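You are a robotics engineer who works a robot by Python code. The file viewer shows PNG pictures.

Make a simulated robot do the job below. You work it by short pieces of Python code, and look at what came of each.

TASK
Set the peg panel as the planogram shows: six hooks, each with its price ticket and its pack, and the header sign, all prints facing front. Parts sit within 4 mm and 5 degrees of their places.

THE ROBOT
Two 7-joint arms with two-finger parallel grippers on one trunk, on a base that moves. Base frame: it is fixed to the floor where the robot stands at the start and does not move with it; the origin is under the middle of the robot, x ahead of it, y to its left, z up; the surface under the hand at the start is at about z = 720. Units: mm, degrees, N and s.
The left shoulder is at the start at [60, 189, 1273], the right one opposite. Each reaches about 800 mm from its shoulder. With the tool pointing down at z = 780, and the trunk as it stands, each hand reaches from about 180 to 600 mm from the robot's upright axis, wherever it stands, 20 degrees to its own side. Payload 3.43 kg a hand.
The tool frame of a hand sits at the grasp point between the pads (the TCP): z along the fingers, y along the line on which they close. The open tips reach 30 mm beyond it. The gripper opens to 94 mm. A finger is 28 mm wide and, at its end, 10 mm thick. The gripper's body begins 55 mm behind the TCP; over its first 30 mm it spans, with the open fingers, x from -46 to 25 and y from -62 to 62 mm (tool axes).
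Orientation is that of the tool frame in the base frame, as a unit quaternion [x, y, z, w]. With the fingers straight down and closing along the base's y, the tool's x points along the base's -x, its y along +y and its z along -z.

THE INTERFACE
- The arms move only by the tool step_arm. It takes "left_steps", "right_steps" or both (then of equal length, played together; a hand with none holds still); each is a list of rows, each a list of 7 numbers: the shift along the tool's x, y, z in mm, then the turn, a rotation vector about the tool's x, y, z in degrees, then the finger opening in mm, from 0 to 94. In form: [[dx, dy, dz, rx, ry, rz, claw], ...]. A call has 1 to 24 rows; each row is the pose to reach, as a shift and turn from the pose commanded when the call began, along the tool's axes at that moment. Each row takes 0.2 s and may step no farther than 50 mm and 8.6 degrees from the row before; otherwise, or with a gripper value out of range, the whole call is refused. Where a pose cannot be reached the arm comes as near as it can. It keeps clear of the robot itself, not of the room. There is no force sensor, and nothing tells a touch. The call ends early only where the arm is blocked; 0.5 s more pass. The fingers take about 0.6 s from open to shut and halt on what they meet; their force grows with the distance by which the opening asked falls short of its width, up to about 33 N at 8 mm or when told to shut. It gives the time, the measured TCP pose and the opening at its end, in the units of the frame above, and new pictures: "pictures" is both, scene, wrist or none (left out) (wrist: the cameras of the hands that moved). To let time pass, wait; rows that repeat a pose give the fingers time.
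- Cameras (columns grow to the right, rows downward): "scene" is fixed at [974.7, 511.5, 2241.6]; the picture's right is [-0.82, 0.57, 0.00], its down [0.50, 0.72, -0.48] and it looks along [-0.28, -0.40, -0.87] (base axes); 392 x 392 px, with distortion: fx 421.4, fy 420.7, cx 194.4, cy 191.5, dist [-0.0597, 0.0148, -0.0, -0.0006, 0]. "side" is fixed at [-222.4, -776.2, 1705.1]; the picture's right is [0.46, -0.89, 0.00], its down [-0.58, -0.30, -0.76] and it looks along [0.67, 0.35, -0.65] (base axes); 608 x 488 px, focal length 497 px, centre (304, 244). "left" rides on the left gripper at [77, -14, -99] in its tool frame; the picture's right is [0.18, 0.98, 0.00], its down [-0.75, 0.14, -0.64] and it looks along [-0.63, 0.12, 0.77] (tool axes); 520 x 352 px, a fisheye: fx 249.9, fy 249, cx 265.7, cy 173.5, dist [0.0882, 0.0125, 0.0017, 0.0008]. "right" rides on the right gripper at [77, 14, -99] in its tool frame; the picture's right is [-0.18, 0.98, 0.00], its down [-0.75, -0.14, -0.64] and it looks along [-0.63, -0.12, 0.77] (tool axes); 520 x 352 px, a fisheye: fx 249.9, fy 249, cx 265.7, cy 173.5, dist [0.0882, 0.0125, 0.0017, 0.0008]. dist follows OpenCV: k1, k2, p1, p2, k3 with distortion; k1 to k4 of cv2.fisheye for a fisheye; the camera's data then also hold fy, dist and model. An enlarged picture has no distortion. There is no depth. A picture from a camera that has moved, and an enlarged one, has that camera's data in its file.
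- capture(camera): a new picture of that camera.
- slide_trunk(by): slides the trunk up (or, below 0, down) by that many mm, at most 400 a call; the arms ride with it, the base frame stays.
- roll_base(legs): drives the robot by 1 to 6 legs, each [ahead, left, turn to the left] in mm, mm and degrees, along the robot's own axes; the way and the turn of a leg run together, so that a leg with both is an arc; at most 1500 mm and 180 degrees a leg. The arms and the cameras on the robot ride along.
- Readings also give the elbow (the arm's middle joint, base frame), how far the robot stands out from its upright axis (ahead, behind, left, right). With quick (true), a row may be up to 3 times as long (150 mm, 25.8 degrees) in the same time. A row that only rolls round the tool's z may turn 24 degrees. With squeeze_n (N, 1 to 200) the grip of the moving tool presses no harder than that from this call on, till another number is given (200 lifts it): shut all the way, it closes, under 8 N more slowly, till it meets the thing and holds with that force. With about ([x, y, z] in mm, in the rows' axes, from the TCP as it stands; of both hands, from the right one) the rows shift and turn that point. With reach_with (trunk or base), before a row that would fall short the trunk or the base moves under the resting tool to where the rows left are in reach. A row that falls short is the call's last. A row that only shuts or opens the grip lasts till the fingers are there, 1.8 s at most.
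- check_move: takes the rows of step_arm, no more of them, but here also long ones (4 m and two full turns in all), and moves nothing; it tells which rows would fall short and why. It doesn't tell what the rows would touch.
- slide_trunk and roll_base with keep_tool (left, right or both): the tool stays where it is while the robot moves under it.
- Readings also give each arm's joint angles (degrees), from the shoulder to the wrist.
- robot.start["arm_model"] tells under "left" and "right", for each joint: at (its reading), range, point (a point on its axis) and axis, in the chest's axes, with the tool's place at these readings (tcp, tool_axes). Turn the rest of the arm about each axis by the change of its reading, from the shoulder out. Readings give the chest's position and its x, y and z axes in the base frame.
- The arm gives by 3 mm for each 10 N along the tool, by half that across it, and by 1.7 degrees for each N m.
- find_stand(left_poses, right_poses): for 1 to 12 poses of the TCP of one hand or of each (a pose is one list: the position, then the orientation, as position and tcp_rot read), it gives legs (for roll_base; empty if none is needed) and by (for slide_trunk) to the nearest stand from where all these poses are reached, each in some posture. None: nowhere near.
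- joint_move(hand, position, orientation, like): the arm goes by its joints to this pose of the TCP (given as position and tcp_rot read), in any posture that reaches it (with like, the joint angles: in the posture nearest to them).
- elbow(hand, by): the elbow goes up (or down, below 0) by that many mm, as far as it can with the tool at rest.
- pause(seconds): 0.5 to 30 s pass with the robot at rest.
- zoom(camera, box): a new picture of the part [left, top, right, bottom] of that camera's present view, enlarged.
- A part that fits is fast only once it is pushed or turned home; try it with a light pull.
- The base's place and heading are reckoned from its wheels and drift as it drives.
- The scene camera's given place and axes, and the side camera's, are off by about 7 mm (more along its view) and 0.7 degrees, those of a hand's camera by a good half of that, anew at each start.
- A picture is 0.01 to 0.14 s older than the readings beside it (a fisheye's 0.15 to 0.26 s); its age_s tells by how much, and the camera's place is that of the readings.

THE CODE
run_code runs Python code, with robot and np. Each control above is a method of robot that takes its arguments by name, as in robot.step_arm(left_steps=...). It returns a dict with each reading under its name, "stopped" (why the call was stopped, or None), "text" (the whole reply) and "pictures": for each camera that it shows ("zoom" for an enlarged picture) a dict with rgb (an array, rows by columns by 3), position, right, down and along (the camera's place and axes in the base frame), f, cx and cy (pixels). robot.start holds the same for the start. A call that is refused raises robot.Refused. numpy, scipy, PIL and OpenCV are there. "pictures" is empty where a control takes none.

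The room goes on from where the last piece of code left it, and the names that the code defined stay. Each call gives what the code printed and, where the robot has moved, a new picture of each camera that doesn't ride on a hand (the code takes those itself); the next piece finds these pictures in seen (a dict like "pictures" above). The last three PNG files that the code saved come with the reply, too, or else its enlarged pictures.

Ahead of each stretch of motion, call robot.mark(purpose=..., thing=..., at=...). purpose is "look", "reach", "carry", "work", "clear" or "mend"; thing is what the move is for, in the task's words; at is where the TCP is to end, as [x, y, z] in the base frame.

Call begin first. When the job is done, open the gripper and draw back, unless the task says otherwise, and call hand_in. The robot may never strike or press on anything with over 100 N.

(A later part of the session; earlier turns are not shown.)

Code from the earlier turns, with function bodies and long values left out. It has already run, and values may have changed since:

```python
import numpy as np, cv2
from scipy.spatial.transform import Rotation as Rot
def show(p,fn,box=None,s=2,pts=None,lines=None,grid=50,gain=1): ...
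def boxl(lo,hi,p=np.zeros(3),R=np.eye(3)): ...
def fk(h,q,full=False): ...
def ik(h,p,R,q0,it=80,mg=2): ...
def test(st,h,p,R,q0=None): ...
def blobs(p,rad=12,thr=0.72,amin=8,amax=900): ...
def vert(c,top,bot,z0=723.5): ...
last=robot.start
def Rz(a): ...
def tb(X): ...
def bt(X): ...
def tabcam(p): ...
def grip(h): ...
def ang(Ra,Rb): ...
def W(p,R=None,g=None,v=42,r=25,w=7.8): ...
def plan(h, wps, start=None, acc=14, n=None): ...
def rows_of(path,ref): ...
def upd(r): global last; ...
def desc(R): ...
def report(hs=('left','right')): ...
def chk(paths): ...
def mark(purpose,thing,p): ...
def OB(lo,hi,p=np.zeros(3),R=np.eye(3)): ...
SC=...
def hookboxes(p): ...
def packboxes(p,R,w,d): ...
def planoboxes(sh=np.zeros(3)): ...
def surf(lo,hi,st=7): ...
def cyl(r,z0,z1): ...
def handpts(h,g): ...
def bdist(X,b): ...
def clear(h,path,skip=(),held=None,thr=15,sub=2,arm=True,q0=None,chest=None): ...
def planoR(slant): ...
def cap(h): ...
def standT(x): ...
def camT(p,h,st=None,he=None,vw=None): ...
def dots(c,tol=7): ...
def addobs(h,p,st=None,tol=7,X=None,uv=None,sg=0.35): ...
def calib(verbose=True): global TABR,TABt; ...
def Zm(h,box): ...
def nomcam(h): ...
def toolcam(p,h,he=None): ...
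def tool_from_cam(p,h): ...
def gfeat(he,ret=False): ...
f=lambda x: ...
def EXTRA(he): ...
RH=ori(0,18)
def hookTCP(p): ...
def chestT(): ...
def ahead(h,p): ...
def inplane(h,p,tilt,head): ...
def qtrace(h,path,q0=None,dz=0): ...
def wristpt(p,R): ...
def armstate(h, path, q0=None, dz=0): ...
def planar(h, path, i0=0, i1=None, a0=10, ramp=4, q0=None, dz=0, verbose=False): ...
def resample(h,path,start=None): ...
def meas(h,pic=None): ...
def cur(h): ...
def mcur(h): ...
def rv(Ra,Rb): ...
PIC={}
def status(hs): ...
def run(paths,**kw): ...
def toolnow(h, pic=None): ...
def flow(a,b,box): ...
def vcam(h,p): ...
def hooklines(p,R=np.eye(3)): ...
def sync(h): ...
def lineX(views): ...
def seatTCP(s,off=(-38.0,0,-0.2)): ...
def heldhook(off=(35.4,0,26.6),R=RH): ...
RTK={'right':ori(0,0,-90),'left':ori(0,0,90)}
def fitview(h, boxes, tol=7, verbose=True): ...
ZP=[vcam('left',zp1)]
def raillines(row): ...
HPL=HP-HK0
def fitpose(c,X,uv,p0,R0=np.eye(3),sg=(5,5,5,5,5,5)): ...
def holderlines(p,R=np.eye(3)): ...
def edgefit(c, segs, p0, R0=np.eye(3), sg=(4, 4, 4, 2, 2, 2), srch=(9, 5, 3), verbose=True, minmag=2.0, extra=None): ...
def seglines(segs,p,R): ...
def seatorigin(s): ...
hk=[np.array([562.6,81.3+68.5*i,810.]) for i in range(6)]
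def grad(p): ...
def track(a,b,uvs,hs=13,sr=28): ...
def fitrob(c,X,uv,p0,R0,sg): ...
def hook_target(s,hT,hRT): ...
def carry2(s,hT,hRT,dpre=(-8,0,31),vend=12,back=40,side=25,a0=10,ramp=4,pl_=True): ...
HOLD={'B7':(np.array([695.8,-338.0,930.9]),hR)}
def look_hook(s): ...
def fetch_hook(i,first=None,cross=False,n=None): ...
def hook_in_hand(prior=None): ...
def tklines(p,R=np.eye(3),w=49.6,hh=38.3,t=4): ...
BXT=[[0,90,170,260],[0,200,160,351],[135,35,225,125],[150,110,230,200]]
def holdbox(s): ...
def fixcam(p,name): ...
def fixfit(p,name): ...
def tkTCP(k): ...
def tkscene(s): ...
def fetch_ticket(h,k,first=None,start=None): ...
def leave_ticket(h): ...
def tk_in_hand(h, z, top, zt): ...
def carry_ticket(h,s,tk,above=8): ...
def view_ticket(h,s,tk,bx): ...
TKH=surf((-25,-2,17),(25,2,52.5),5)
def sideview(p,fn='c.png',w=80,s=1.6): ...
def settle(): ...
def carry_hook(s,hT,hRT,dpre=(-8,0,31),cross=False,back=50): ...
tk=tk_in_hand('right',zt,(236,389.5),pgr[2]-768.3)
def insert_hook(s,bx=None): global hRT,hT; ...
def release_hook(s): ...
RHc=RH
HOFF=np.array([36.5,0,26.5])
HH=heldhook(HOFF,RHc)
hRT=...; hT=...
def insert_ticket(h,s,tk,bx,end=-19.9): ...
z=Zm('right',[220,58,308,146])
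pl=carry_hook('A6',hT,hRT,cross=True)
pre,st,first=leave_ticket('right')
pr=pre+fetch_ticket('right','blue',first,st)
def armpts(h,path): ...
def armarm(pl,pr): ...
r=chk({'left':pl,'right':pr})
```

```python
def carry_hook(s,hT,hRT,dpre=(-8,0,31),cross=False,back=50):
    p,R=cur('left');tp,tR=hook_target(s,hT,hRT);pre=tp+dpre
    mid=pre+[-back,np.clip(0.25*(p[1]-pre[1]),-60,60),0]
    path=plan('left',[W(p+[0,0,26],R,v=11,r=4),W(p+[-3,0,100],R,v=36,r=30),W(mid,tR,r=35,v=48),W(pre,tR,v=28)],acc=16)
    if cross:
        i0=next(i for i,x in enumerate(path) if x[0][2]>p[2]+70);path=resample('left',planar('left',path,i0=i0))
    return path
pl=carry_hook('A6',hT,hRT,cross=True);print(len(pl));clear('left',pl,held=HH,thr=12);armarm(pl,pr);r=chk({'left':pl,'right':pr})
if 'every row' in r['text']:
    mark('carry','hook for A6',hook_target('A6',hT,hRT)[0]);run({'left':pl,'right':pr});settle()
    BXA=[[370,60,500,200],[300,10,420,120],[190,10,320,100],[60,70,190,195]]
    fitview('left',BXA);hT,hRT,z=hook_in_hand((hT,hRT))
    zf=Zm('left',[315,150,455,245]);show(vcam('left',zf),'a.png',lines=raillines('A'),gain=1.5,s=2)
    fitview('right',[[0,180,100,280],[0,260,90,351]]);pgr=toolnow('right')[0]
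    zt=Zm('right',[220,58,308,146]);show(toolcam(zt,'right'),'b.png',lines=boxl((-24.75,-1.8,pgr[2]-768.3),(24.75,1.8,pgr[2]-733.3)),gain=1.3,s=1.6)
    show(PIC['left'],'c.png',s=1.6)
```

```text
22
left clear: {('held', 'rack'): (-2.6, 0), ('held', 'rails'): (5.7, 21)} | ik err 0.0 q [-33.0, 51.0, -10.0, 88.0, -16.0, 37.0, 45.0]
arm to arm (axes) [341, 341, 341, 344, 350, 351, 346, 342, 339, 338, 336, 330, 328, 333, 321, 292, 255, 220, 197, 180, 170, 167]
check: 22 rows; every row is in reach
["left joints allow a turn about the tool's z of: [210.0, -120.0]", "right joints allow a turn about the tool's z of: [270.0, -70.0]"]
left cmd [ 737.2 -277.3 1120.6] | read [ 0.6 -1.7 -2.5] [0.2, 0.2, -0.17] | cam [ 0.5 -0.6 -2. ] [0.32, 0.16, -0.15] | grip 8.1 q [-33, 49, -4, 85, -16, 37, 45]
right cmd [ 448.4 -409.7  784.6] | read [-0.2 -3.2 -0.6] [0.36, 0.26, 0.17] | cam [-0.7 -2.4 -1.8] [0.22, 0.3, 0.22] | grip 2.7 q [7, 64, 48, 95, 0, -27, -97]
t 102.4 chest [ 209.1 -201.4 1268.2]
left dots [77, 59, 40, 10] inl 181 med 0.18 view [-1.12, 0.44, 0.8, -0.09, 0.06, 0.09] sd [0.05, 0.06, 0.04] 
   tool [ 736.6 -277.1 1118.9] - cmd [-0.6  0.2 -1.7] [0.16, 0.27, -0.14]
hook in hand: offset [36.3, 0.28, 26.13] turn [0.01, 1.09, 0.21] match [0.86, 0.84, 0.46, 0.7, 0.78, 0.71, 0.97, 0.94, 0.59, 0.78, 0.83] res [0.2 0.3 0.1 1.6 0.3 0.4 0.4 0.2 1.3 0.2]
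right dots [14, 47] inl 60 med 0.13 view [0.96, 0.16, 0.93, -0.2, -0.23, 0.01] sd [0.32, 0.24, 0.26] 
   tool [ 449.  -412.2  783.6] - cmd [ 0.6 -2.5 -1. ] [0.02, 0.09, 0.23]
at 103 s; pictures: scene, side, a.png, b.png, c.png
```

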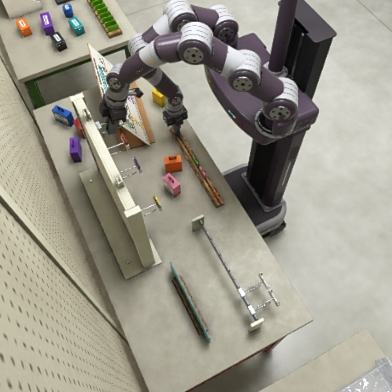

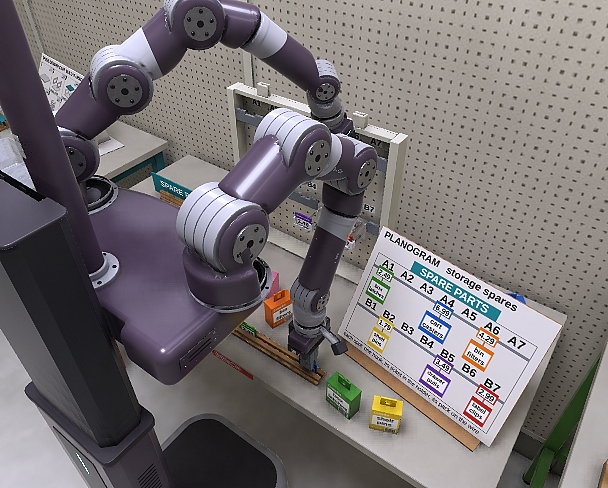

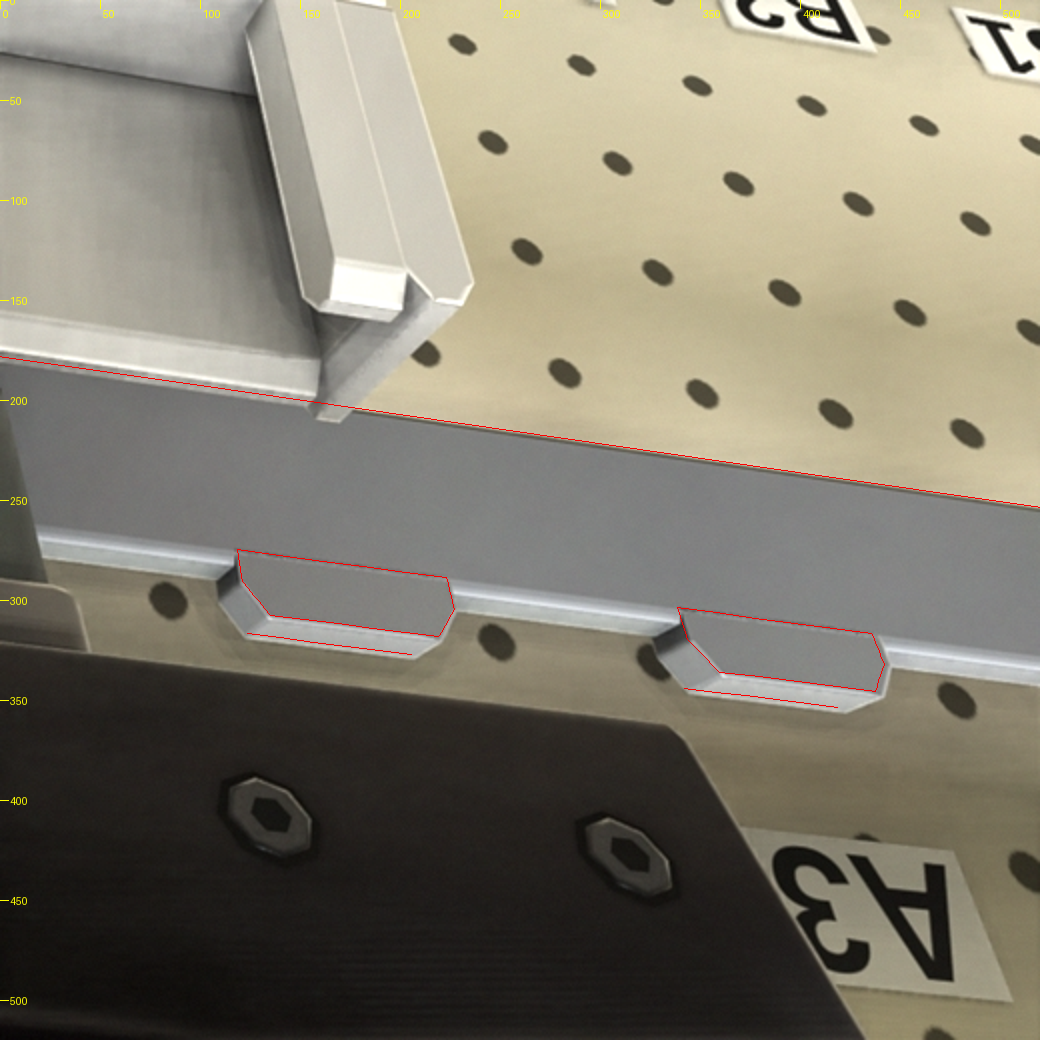

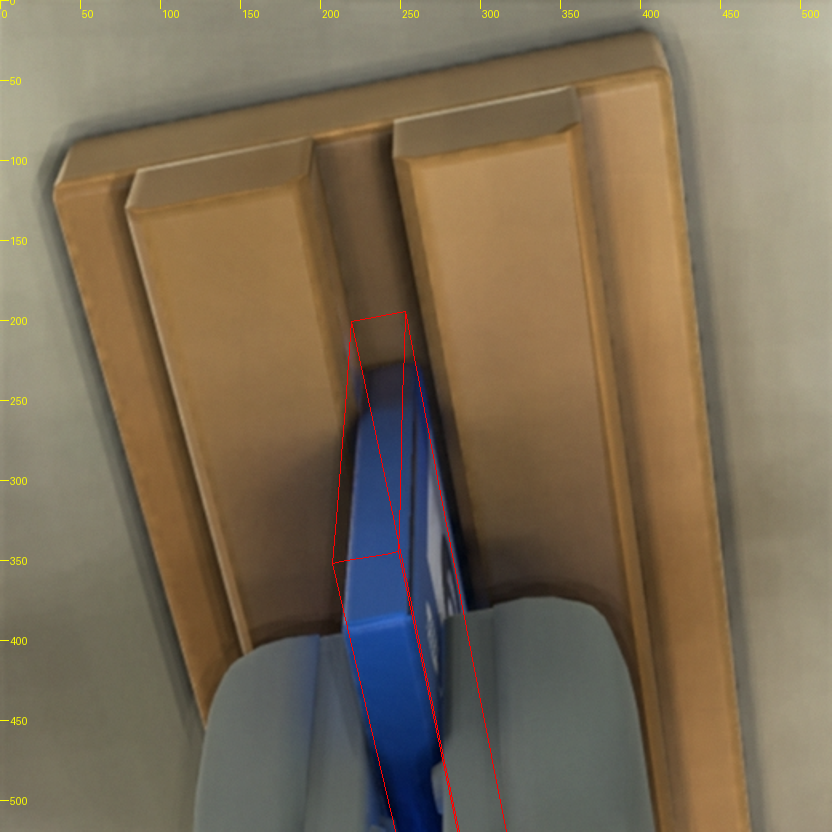

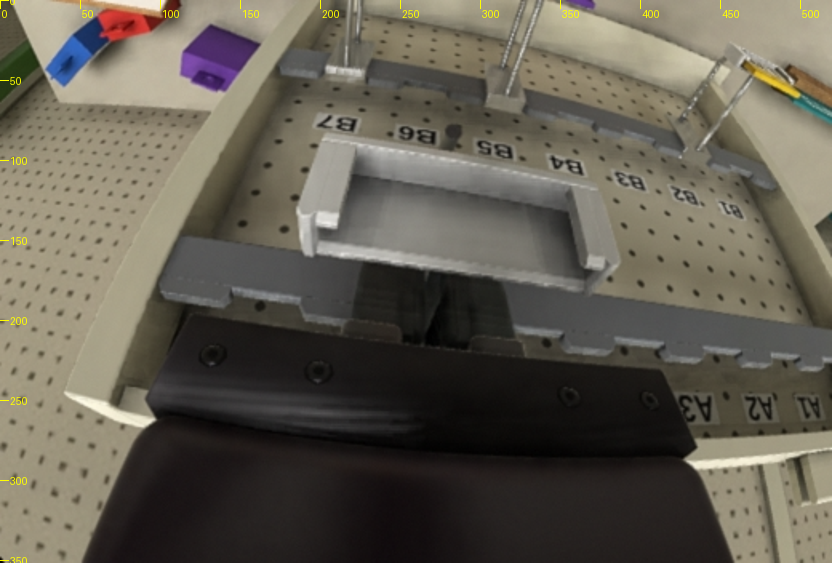

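```python
tkb=tk_in_hand('right',zt,(235,387),pgr[2]-768.3)
ZP.append(vcam('left',Zm('left',[20,0,110,70])));ZP.append(vcam('left',Zm('left',[95,0,175,70])))
def insert_hook(s,bx):
    global hT,hRT
    sync('left');tp,tR=hook_target(s,hT,hRT);tp=tp+[0,-.2,0];mark('carry','hook for '+s,tp)
    if not run({'left':plan('left',[W(tp+[1.0,0,30],tR,v=7,r=1),W(tp+[1.0,0,11.5],tR,v=6)],acc=5)}): return False
    settle();fitview('left',bx,verbose=False);p,R=toolnow('left');e=p-cur('left')[0];hT,hRT,z=hook_in_hand((hT,hRT));o=p+R@hT-seatorigin(s);print('tool err',e,'hook off seat',o,rv(R@hRT,np.eye(3)))
    if e[2]>3 or o[2]>14.3: print('does not follow');return False
    mark('work','hook for '+s+' (press home)',tp);pc_,Rc_=cur('left')
    run({'left':plan('left',[W(pc_+[-.8,-o[1]*.5,-o[2]+e[2]-2.6],Rc_,v=5)],acc=5)})
    fitview('left',bx,verbose=False);p,R=toolnow('left');hT,hRT,z=hook_in_hand((hT,hRT));o=p+R@hT;print('tool err',p-cur('left')[0],'hook off seat',o-seatorigin(s),rv(R@hRT,np.eye(3)))
    return abs(o[2]-seatorigin(s)[2])<1.5
if insert_hook('A6',BXA): release_hook('A6')
```

```text
ticket in hand [-3.6  0.  50.3] y -0.17
sync left [-0.6  0.2 -1.7] [0.16, 0.27, -0.14]
left cmd [ 746.3 -277.5 1101.4] | read [-0.  -1.2 -0.1] [-0.11, -0.19, 0.15] | cam [ 0.1 -0.6  0.8] [-0.18, -0.02, 0.11] | grip 8.1 q [-32, 51, -3, 83, -17, 35, 45]
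t 104.3 chest [ 208.2 -201.9 1267.2]
hook in hand: offset [36.29, 0.22, 26.29] turn [-0.0, 0.98, 0.17] match [0.87, 0.83, 0.77, 0.73, 0.57, 0.65, 0.96, 0.95, 0.66, 0.91, 0.79] res [0.3 0.2 0.3 0.2 0.6 0.3 0.1 0.2 0.7 0.7 0.1]
tool err [-1.3  0.6  1.9] hook off seat [-0.3  0.6 13.6] [-0.23, 1.04, 0.15]
left cmd [ 745.5 -277.8 1087.1] | read [ 0.8 -1.4 -1.4] [-0.11, -0.08, 0.15] | cam [ 1.8 -1.   1.4] [-0.11, -0.15, 0.03] | grip 8.1 q [-32, 52, -2, 83, -18, 33, 46]
t 105.9 chest [ 208.6 -202.2 1267.2]
hook in hand: offset [36.3, 0.26, 26.4] turn [0.11, 0.92, 0.2] match [0.87, 0.83, 0.12, 0.67, 0.96, 0.55, 0.96, 0.93, 0.46, 0.37, 0.69] res [0.4 0.2 0.1 0.1 0.3 0.2 0.3 0.2]
tool err [-0.2 -0.1  3.4] hook off seat [-0.1 -0.5  1. ] [0.0, 0.84, 0.1]
left cmd [ 723.  -277.8 1173.6] | read [ 2.7 -1.9  0.8] [-0.11, -0.08, 0.15] | cam [ 3.3 -1.1  1.9] [-0.05, -0.05, 0.04] | grip 34.1 q [-34, 42, -5, 86, -15, 42, 44]
t 107.8 chest [ 208.7 -201.8 1267.2]
left dots [13, 78, 87, 1, 7] inl 184 med 0.13 view [-2.15, 0.87, -0.44, -0.12, -0.11, 0.07] sd [0.06, 0.05, 0.04] 
   tool [ 724.3 -278.1 1175.3] - cmd [ 1.3 -0.3  1.6] [-0.18, -0.15, 0.12]
A6 origin off seat [-0.1 -0.6  0.6] [0.01, -0.68, 0.09] holder top [ 695.7 -278.  1120.9] res [0.6 1.6 1.8 5.9 0.4 1.  0.2 0.7 0.3 0.1]
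at 108 s; pictures: scene, side, a.png
```

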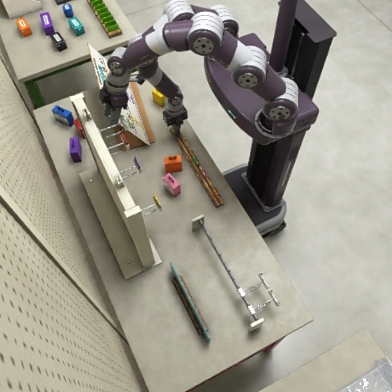

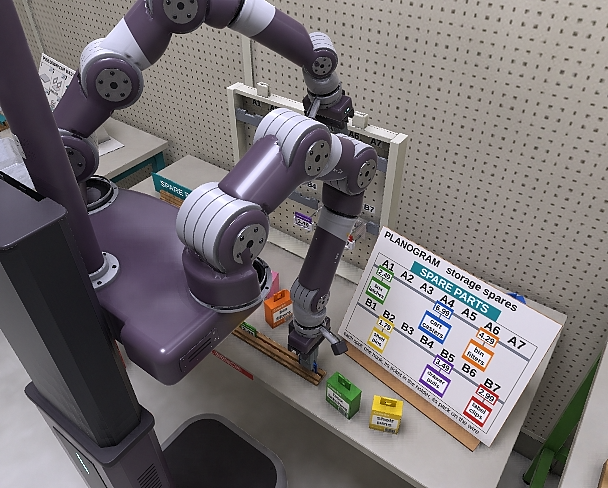

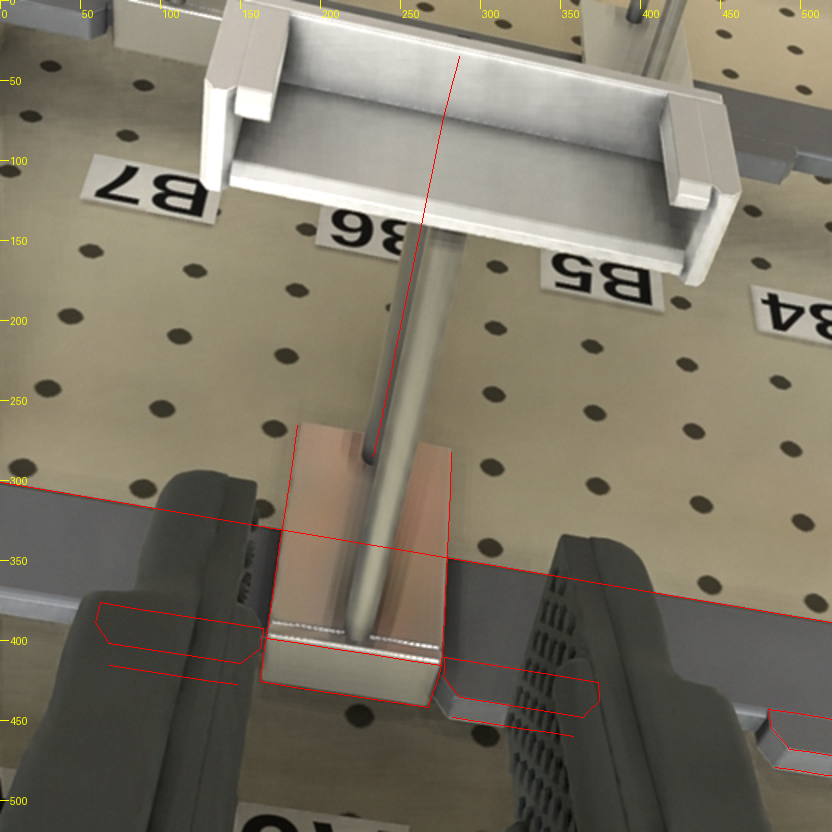

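```python
HOLD['A6']=(HOLD['A6'][0]+[-.3,.3,-.1],HOLD['A6'][1])
def fetch_hook(i,first=None):
    g=hk[i]-HOFF;up=g-RHc[:,2]*88
    path=plan('left',(first or [])+[W(up,RHc,32,r=30,v=48),W(g,RHc,20,v=22)],acc=16)
    return path+[(g,RHc,20.),(g,RHc,0.)]
sync('left')
pl=fetch_hook(4,[W([660,20,1140],RHc,r=120,v=48),W([570,290,980],RHc,r=80,v=48)]);print(len(pl));qtrace('left',pl[::2]);clear('left',pl[:-1],thr=12);r=chk({'left':pl})
```

```text
sync left [ 1.3 -0.3  1.6] [-0.18, -0.15, 0.12]
25
   0 [ 722. -269. 1174.] [-33.  40.  -4.  89. -15.  40.  43.] 0.0
   1 [ 708. -204. 1167.] [-27.  33.  -1. 101. -15.  32.  38.] 0.0
   2 [ 688. -112. 1156.] [-15.  25.   2. 113. -12.  23.  26.] 0.0
   3 [ 668.  -22. 1140.] [ -1.  22.   4. 121.  -1.  15.   2.] 0.0
   4 [ 645.   63. 1110.] [ 14.  22.   9. 122.  27.  10. -40.] 0.0
   5 [ 619.  143. 1067.] [ 29.  20.  27. 111.  56.  10. -83.] 0.0
   6 [ 593.  221. 1021.] [ 42.  24.  38.  97.  60.  14. -99.] 0.0
   7 [562. 290. 968.] [  53.   35.   40.   84.   58.   17. -108.] 0.0
   8 [519. 337. 900.] [  62.   48.   43.   70.   58.   19. -117.] 0.0
   9 [505. 354. 853.] [  65.   58.   41.   62.   57.   20. -119.] 0.0
   10 [517. 355. 812.] [  63.   68.   38.   55.   57.   19. -118.] 0.0
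   11 [526. 355. 784.] [  62.   76.   34.   50.   56.   20. -115.] 0.0
   12 [526. 355. 784.] [  62.   76.   34.   50.   56.   20. -115.] 0.0
left clear: {('fing', 'hook4'): (6.0, 22)} | ik err 0.0 q [62.0, 74.0, 39.0, 45.0, 52.0, 21.0, -111.0]
check: 25 rows; every row is in reach
at 108 s; pictures: scene, side
```

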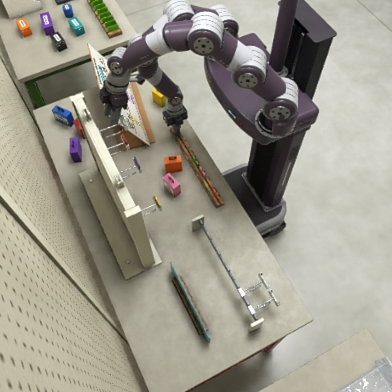

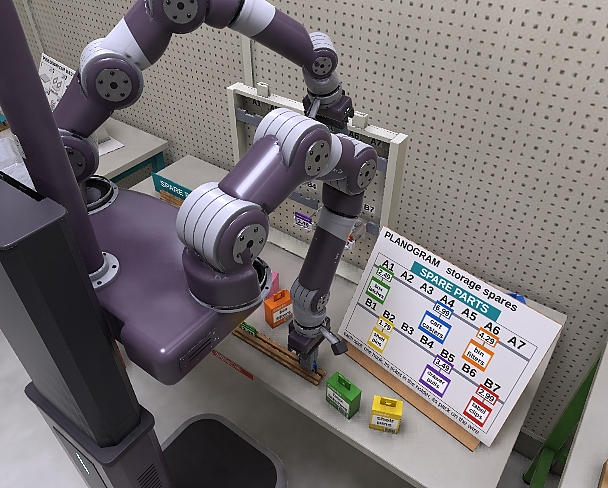

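```python
mark('reach','hook for A4',pl[-1][0]);run({'left':pl[:-2]});run({'left':pl[-1:]})
hT,hRT,z=hook_in_hand();del SC['hook4']
def carry_hookA(s,hT,hRT,mids):
    p,R=cur('left');tp,tR=hook_target(s,hT,hRT);pre=tp+[-8,0,31]
    return plan('left',[W(p+[0,0,26],R,v=11,r=4),W(p+[-3,0,100],R,v=36,r=30)]+[W(m,tR,r=80,v=48) for m in mids]+[W(pre+[-45,45,0],tR,r=30,v=48),W(pre,tR,v=28)],acc=16)
pl=carry_hookA('A4',hT,hRT,[[590,260,1010],[660,40,1120]]);print(len(pl));qtrace('left',pl[::3]);clear('left',pl,held=HH,thr=12);r=chk({'left':pl})
if 'every row' in r['text'] and 7.5<grip('left')<9:
    mark('carry','hook for A4',hook_target('A4',hT,hRT)[0]);run({'left':pl});settle()
    fitview('left',BXA);hT,hRT,z=hook_in_hand((hT,hRT));show(vcam('left',z),'a.png',lines=raillines('A'),gain=1.3,s=1.5)
```

```text
left cmd [526.1 355.3 783.5] | read [-0.6  1.3  0.2] [-0.01, 0.28, -0.15] | cam [-0.1  0.6  2.3] [0.05, 0.19, -0.19] | grip 20.0 q [62, 73, 43, 42, 50, 21, -109]
t 113.9 chest [ 207.8 -200.3 1268.8]
left cmd [526.1 355.3 783.5] | read [-1.1 -0.7  0.7] [0.37, 0.06, -0.22] | cam [-1.  -1.2  1.6] [0.43, 0.06, -0.4] | grip 8.2 q [62, 72, 44, 42, 51, 20, -110]
t 114.4 chest [ 207.8 -200.7 1268.8]
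hook in hand: offset [37.36, 0.06, 26.86] turn [0.02, 1.12, -0.07] match [0.97, 0.93, 0.87, 0.95, 0.86, 0.75, 0.99, 0.96, 0.56, 0.73, 0.98] res [0.1 0.3 0.4 0.4 0.3 0.5 0.4 0.5 0.9 0.7 0.3]
21
   0 [526. 355. 792.] [  62.   71.   43.   43.   50.   21. -109.] 0.0
   1 [525. 355. 840.] [  62.   59.   47.   51.   50.   21. -109.] 0.0
   2 [554. 311. 942.] [  56.   36.   51.   69.   50.   20. -102.] 0.0
   3 [ 603.  216. 1031.] [ 40.  19.  45.  91.  47.  16. -85.] 0.0
   4 [ 643.   94. 1093.] [ 19.  19.  22. 114.  35.  10. -52.] 0.0
   5 [ 676.  -37. 1120.] [ -4.  35. -14. 129.  -6.  12.  10.] 0.0
   6 [ 713. -134. 1120.] [-18.  43. -16. 116. -16.  20.  32.] 0.0
left clear: {('held', 'rack'): (-2.6, 0), ('held', 'rails'): (5.8, 20)} | ik err 0.0 q [-19.0, 37.0, 3.0, 98.0, -14.0, 25.0, 32.0]
check: 21 rows; every row is in reach
left cmd [ 736.2 -157.3 1120.2] | read [-0.2  0.7 -1.7] [0.34, 0.1, -0.07] | cam [-0.9  0.5 -0.6] [0.37, 0.15, -0.09] | grip 8.2 q [-20, 34, 8, 95, -14, 26, 32]
t 119.7 chest [ 207.9 -201.7 1268.8]
left dots [26, 41, 48, 29] inl 143 med 0.22 view [-1.31, 1.25, 0.25, -0.16, -0.01, 0.09] sd [0.05, 0.07, 0.04] 
   tool [ 733.9 -155.7 1119.8] - cmd [-2.3  1.6 -0.4] [0.25, 0.16, -0.0]
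hook in hand: offset [37.38, 0.13, 26.75] turn [-0.2, 1.31, 0.11] match [0.88, 0.82, 0.67, 0.69, 0.93, 0.68, 0.96, 0.93, 0.58, 0.89, 0.79] res [0.2 0.6 2.  0.6 0.3 0.5 0.2 0.4 0.1 1.5 0.5]
at 120 s; pictures: scene, side, a.png
```

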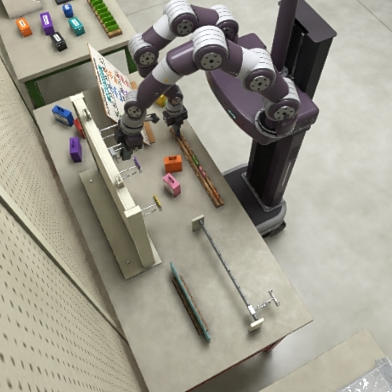

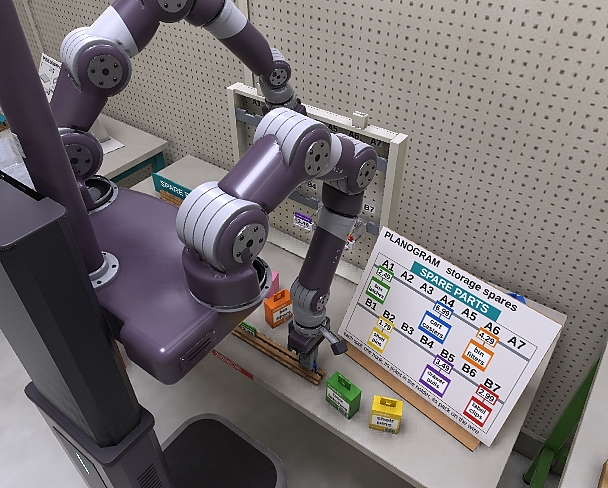

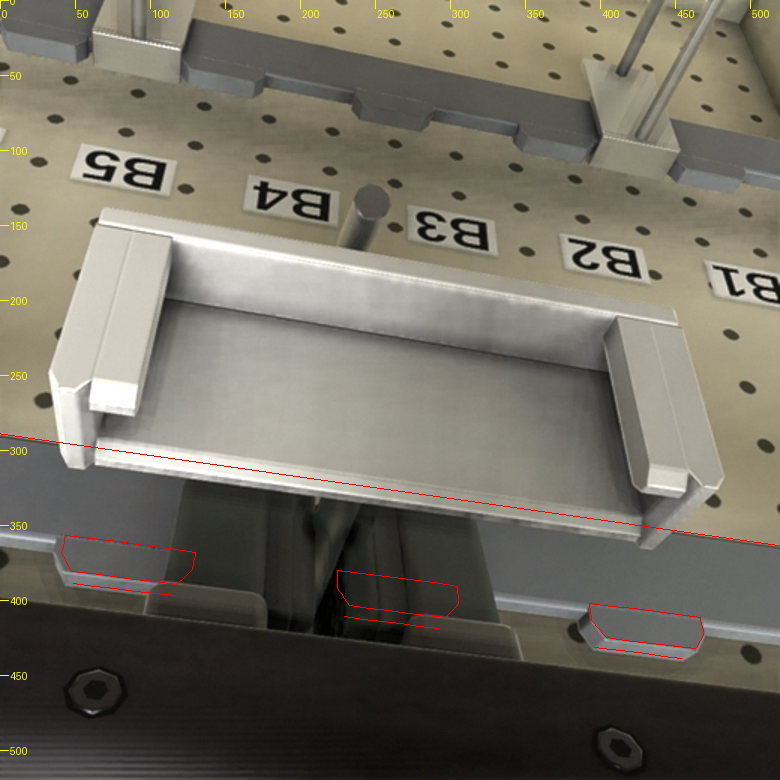

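```python
if insert_hook('A4',BXA): release_hook('A4')
```

```text
sync left [-2.3  1.6 -0.4] [0.25, 0.16, -0.0]
left cmd [ 745.3 -157.4 1100.7] | read [ 1.8 -2.2  0. ] [0.13, 0.06, 0.23] | cam [ 0.9 -2.6  0.2] [0.04, 0.16, 0.14] | grip 8.2 q [-19, 38, 9, 92, -15, 25, 32]
t 121.7 chest [ 207.  -201.7 1269.6]
hook in hand: offset [37.37, 0.22, 26.67] turn [-0.16, 1.38, 0.16] match [0.91, 0.86, 0.5, 0.33, 0.77, 0.3, 0.97, 0.95, 0.65, 0.88, 0.81] res [0.3 0.7 0.6 0.1 0.3 0.5 0.3 0.2]
tool err [-1.  -0.9  0.9] hook off seat [ 0.  -0.8 12.2] [-0.09, 1.38, 0.17]
left cmd [ 744.5 -157.  1086.7] | read [ 1.2 -1.8  0.6] [-0.18, -0.19, 0.07] | cam [ 1.6 -2.1  2. ] [-0.03, -0.14, 0.03] | grip 8.2 q [-19, 39, 10, 92, -16, 22, 34]
t 123.2 chest [ 206.9 -201.8 1269.7]
hook in hand: offset [37.44, 0.11, 26.66] turn [-0.18, 1.37, 0.09] match [0.88, 0.88, 0.58, 0.57, 0.67, 0.51, 0.97, 0.95, 0.66, 0.77, 0.65] res [0.3 0.3 2.1 3.6 0.1 0.7 0.3 0.4 0.4 0.7 0.1]
tool err [-0.  -1.2  4. ] hook off seat [ 0.2 -0.8  1.5] [-0.13, 1.17, 0.15]
at 123 s; pictures: scene, side, 556_zoom.png, 557_zoom.png, 559_zoom.png
```

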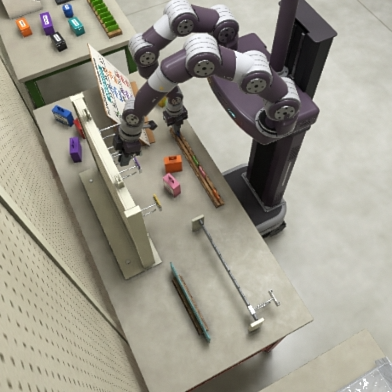

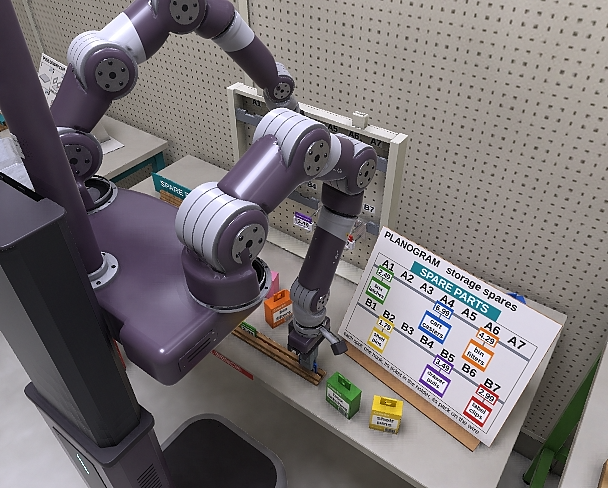

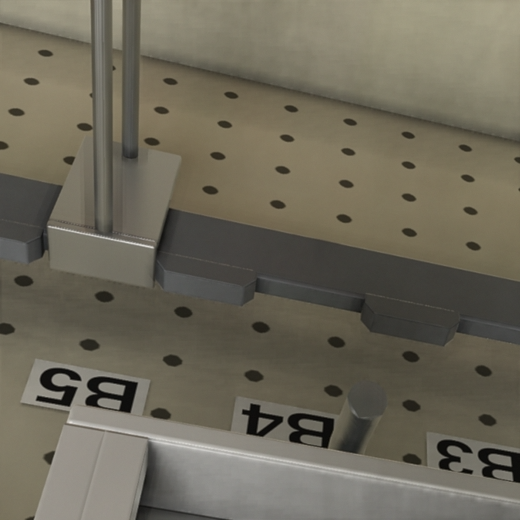

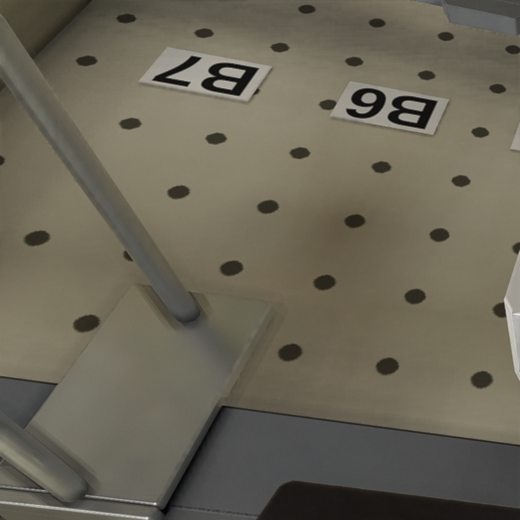

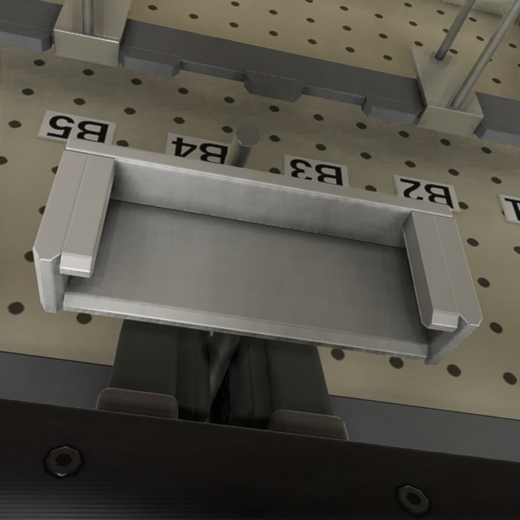

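```python
settle();fitview('left',BXA,verbose=False);p,R=toolnow('left');hT,hRT,z=hook_in_hand((hT,hRT));o=p+R@hT-seatorigin('A4');print('tool err',p-cur('left')[0],'hook off seat',o)
if o[2]<1.2: release_hook('A4')
```

```text
hook in hand: offset [37.41, 0.24, 26.59] turn [-0.12, 1.4, 0.18] match [0.88, 0.86, 0.27, 0.53, 0.71, 0.59, 0.96, 0.94, 0.63, 0.83, 0.63] res [0.2 0.4 0.6 0.1 0.5 0.4 0.4 0.3 0.3 0.3]
tool err [ 0.1 -1.   1.4] hook off seat [ 0.2 -0.6 -1. ]
left cmd [ 721.8 -157.1 1173.2] | read [ 2.6 -3.5  0.5] [-0.07, -0.18, 0.09] | cam [ 2.4 -3.7  0.8] [0.1, -0.28, -0.11] | grip 34.4 q [-21, 28, 7, 97, -12, 32, 30]
t 125.5 chest [ 207.9 -202.  1268.9]
left dots [10, 25, 56, 0, 26] inl 113 med 0.16 view [-1.55, 1.9, -1.97, -0.15, 0.03, 0.19] sd [0.05, 0.08, 0.04] 
   tool [ 722.6 -158.7 1171.9] - cmd [ 0.8 -1.6 -1.3] [-0.05, -0.25, 0.08]
A4 origin off seat [-0.1  0.2  0.3] [0.96, -0.6, 0.64] holder top [ 695.8 -158.  1120.8] res [1.6 0.2 0.9 0.5 1.4 0.4 0.6 0.6 0.1]
at 126 s; pictures: scene, side, a.png
```

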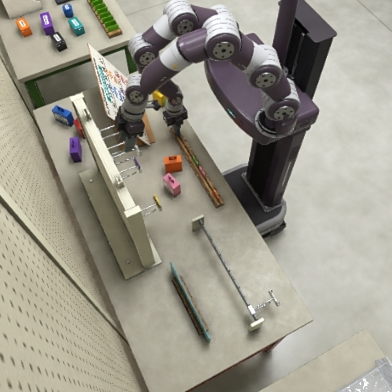

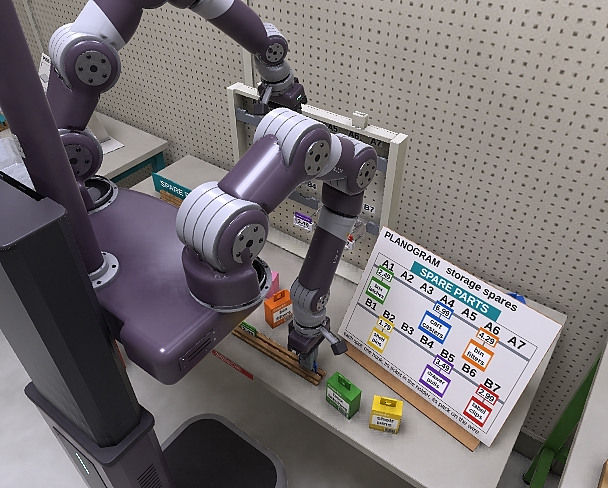

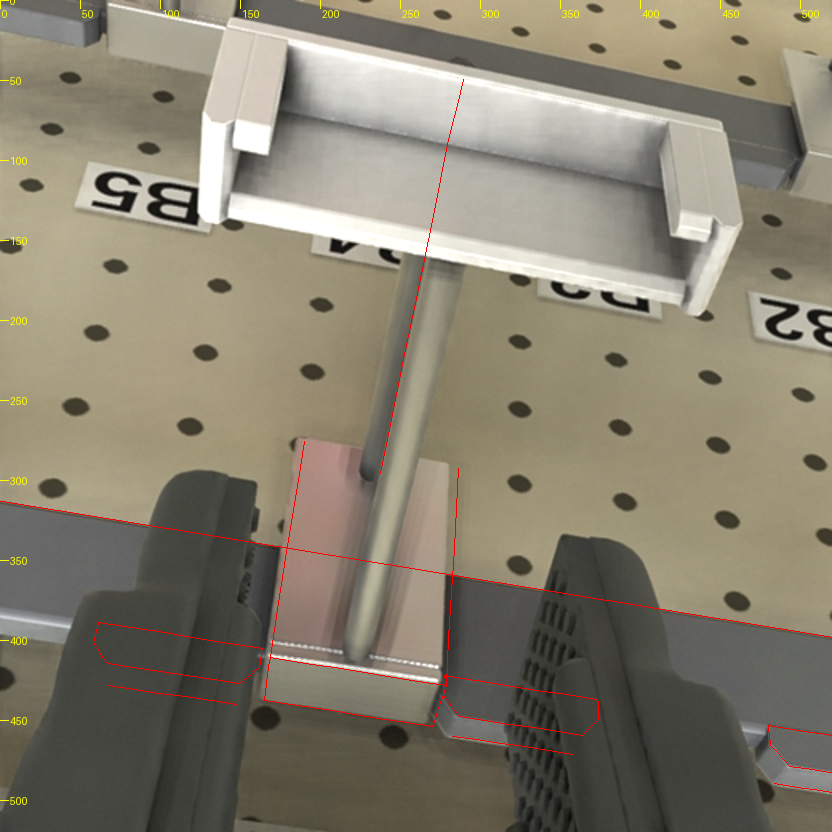

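```python
HOLD['A4']=(HOLD['A4'][0]+[-.3,.3,-.1],HOLD['A4'][1])
sync('left')
pl=fetch_hook(5,[W([660,40,1140],RHc,r=100,v=48),W([560,340,980],RHc,r=80,v=48)]);print(len(pl));clear('left',pl[:-1],thr=12);r=chk({'left':pl})
if 'every row' in r['text']:
    mark('reach','hook for A1',pl[-1][0]);run({'left':pl[:-2]});run({'left':pl[-1:]})
    hT,hRT,z=hook_in_hand();del SC['hook5']
    pl=carry_hookA('A1',hT,hRT,[[600,290,1030]]);print(len(pl));qtrace('left',pl[::3]);clear('left',pl,held=HH,thr=12);r=chk({'left':pl})
    if 'every row' in r['text'] and 7.5<grip('left')<9:
        mark('carry','hook for A1',hook_target('A1',hT,hRT)[0]);run({'left':pl});settle()
        BXA1=[[100,10,220,110],[190,10,320,100],[60,90,190,195],[0,60,100,190]]
        fitview('left',BXA1);hT,hRT,z=hook_in_hand((hT,hRT));show(vcam('left',z),'a.png',lines=raillines('A'),gain=1.3,s=1.5)
```

```text
sync left [ 0.8 -1.6 -1.3] [-0.05, -0.25, 0.08]
24
left clear: {('fing', 'hkA4'): (8.8, 1.5), ('fing', 'hook5'): (6.0, 21), ('fing', 'rack'): (11.9, 22)} | ik err 0.0 q [66.0, 91.0, 19.0, 36.0, 33.0, 31.0, -94.0]
check: 24 rows; every row is in reach
left cmd [526.1 423.8 783.5] | read [ 1.5 -1.1 -0.2] [-0.11, 0.14, -0.18] | cam [ 2.2 -1.2  0.3] [-0.19, 0.24, -0.37] | grip 20.6 q [66, 90, 21, 35, 33, 31, -94]
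t 131.3 chest [ 207.7 -200.9 1271.4]
left cmd [526.1 423.8 783.5] | read [ 1.8 -2.1 -0.1] [-0.2, 0.25, -0.42] | cam [ 1.8 -1.8 -0.2] [-0.17, 0.3, -0.34] | grip 8.1 q [66, 90, 20, 35, 33, 31, -94]
t 131.9 chest [ 207.6 -201.3 1271.4]
hook in hand: offset [34.18, 0.1, 27.33] turn [0.5, 0.68, 0.03] match [0.96, 0.93, 0.86, 0.91, 0.81, 0.77, 0.99, 0.94, 0.61, 0.69, 0.96] res [0.1 0.4 0.3 0.3 2.3 0.1 0.1 0.4 1.4 1.1 0.1]
19
   0 [526. 424. 792.] [ 66.  88.  21.  36.  33.  31. -94.] 0.0
   1 [525. 424. 838.] [ 66.  76.  27.  44.  34.  30. -96.] 0.0
   2 [550. 378. 934.] [ 61.  50.  37.  62.  38.  26. -94.] 0.0
   3 [ 600.  285. 1023.] [ 48.  29.  39.  81.  37.  23. -81.] 0.0
   4 [ 651.  170. 1079.] [ 30.  20.  33.  96.  30.  18. -58.] 0.0
   5 [ 700.   65. 1118.] [ 12.  22.  21. 102.  13.  19. -23.] 0.0
   6 [ 739.   22. 1120.] [  5.  28.  17.  95.   5.  23. -10.] 0.0
left clear: {('held', 'rack'): (-2.6, 0), ('held', 'rails'): (4.9, 18)} | ik err 0.0 q [5.0, 27.0, 19.0, 94.0, 5.0, 23.0, -10.0]
check: 19 rows; every row is in reach
left cmd [ 739.2   22.5 1120. ] | read [ 1.2 -0.1  1.8] [0.1, 0.07, 0.04] | cam [ 3.  -0.3  1.6] [0.12, 0.17, -0.01] | grip 8.1 q [5, 25, 21, 92, 5, 24, -9]
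t 136.7 chest [ 208.7 -199.6 1271.1]
left dots [59, 38, 28, 34] inl 157 med 0.19 view [-2.61, 1.61, 0.02, -0.09, 0.01, 0.15] sd [0.05, 0.05, 0.03] 
   tool [ 739.4   23.9 1121.6] - cmd [0.2 1.5 1.6] [0.05, 0.19, 0.17]
hook in hand: offset [34.24, 0.25, 27.27] turn [0.39, 0.72, 0.22] match [0.91, 0.96, 0.73, 0.61, 0.92, 0.46, 0.98, 0.97, 0.63, 0.84, 0.92] res [0.4 0.1 0.4 0.8 0.1 0.1 0.2 0.3 1.1 0.2]
at 137 s; pictures: scene, side, a.png
```

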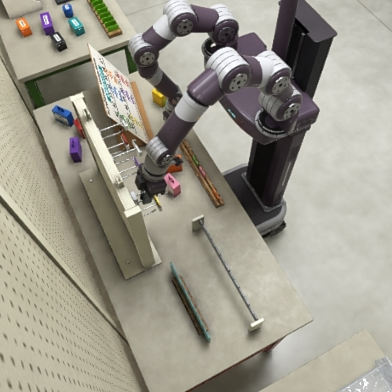

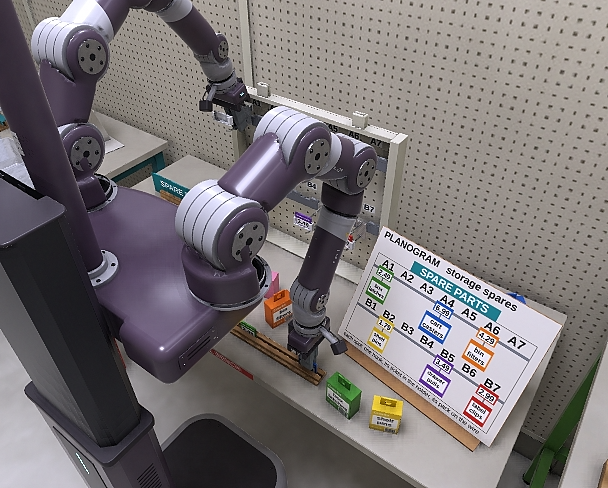

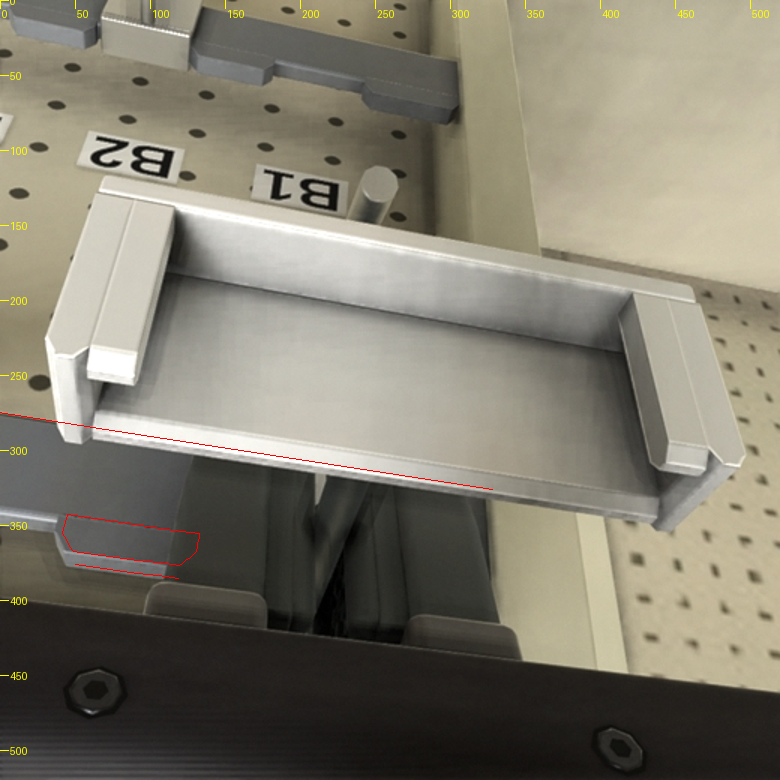

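```python
def insert_hook(s,bx):
    global hT,hRT
    sync('left');tp,tR=hook_target(s,hT,hRT);tp=tp+[0,-.2,0];mark('carry','hook for '+s,tp)
    if not run({'left':plan('left',[W(tp+[1.0,0,30],tR,v=7,r=1),W(tp+[1.0,0,11.5],tR,v=6)],acc=5)}): return False
    settle();fitview('left',bx,verbose=False);p,R=toolnow('left');e=p-cur('left')[0];hT,hRT,z=hook_in_hand((hT,hRT));o=p+R@hT-seatorigin(s);print('tool err',e,'hook off seat',o,rv(R@hRT,np.eye(3)))
    if e[2]>3 or o[2]>14.3: print('does not follow');return False
    mark('work','hook for '+s+' (press home)',tp);pc_,Rc_=cur('left')
    run({'left':plan('left',[W(pc_+[-.8,-o[1]*.5,-o[2]+e[2]-2.6],Rc_,v=5)],acc=5)});settle()
    fitview('left',bx,verbose=False);p,R=toolnow('left');hT,hRT,z=hook_in_hand((hT,hRT));o=p+R@hT;print('tool err',p-cur('left')[0],'hook off seat',o-seatorigin(s),rv(R@hRT,np.eye(3)))
    return abs(o[2]-seatorigin(s)[2])<1.5
if insert_hook('A1',BXA1):
    release_hook('A1');settle();fitview('left',BXA1+[[180,130,330,210]]);look_hook('A1');show(PIC['left'],'b.png')
```

```text
sync left [0.2 1.5 1.6] [0.05, 0.19, 0.17]
left cmd [ 748.1   22.3 1100.5] | read [ 1.2 -1.9 -1.4] [-0.21, 0.1, -0.03] | cam [ 0.3 -2.6 -0.4] [-0.17, 0.21, -0.07] | grip 8.1 q [5, 29, 22, 90, 6, 22, -10]
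t 138.7 chest [ 207.6 -201.5 1272.6]
hook in hand: offset [34.24, 0.3, 27.25] turn [0.55, 0.73, 0.31] match [0.93, 0.96, 0.45, 0.8, 0.9, 0.58, 0.98, 0.97, 0.69, 0.7, 0.97] res [0.4 0.1 0.3 0.2 0.3 0.2 0.4 0.6 0.3 0.3]
tool err [-1.  -0.9 -0.6] hook off seat [ 0.1 -1.  10.8] [-0.13, 1.36, 0.02]
left cmd [ 747.3   22.8 1086.5] | read [ 1.7 -1.7  0.4] [-0.25, -0.37, -0.27] | cam [ 0.8 -2.   1.5] [-0.19, -0.37, -0.26] | grip 8.1 q [5, 30, 23, 89, 7, 20, -11]
t 140.2 chest [ 207.6 -201.9 1272.7]
hook in hand: offset [34.25, 0.16, 27.31] turn [0.71, 0.65, 0.17] match [0.92, 0.95, 0.21, 0.69, 0.95, 0.55, 0.99, 0.98, 0.65, 0.83, 0.98] res [0.4 0.2 2.9 0.5 4.2 0.2 0.5 0.6 0.8 0.1]
tool err [-0.1 -0.7  1.2] hook off seat [-0.1 -0.5 -1. ] [0.09, 0.76, -0.2]
left cmd [ 725.3   23.3 1173.2] | read [-0.8 -1.9 -0.2] [0.15, 0.13, -0.09] | cam [-0.2 -1.1  0.3] [0.14, 0.07, -0.2] | grip 34.3 q [5, 18, 19, 95, 4, 30, -9]
t 142.5 chest [ 208.1 -201.5 1272.6]
left dots [8, 0, 35, 0, 34] inl 75 med 0.14 view [-1.96, 0.5, -1.38, -0.1, -0.02, 0.04] sd [0.09, 0.08, 0.05] 
   tool [ 723.2   22.6 1172.1] - cmd [-2.1 -0.6 -1. ] [0.04, 0.04, -0.16]
A1 origin off seat [-0.3 -0.5  0.8] [0.26, -0.78, 0.2] holder top [ 695.5   22.  1121.1] res [0.5 1.4 1.2 2.4 0.7 1.2 0.3 0.6 0.1]
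left dots [75, 49, 26, 34, 8] inl 190 med 0.19 view [-1.45, 0.97, -0.34, -0.13, 0.05, 0.05] sd [0.05, 0.04, 0.03] 
   tool [ 723.7   23.  1173. ] - cmd [-1.6 -0.3 -0.2] [0.01, 0.13, -0.15]
A1 origin off seat [-0.2 -0.3  0.7] [0.5, -0.74, 0.32] holder top [ 695.6   21.9 1121. ] res [1.1 1.1 1.5 1.8 0.8 1.3 0.3 0.6 0.1]
at 143 s; pictures: scene, side, a.png, b.png
```

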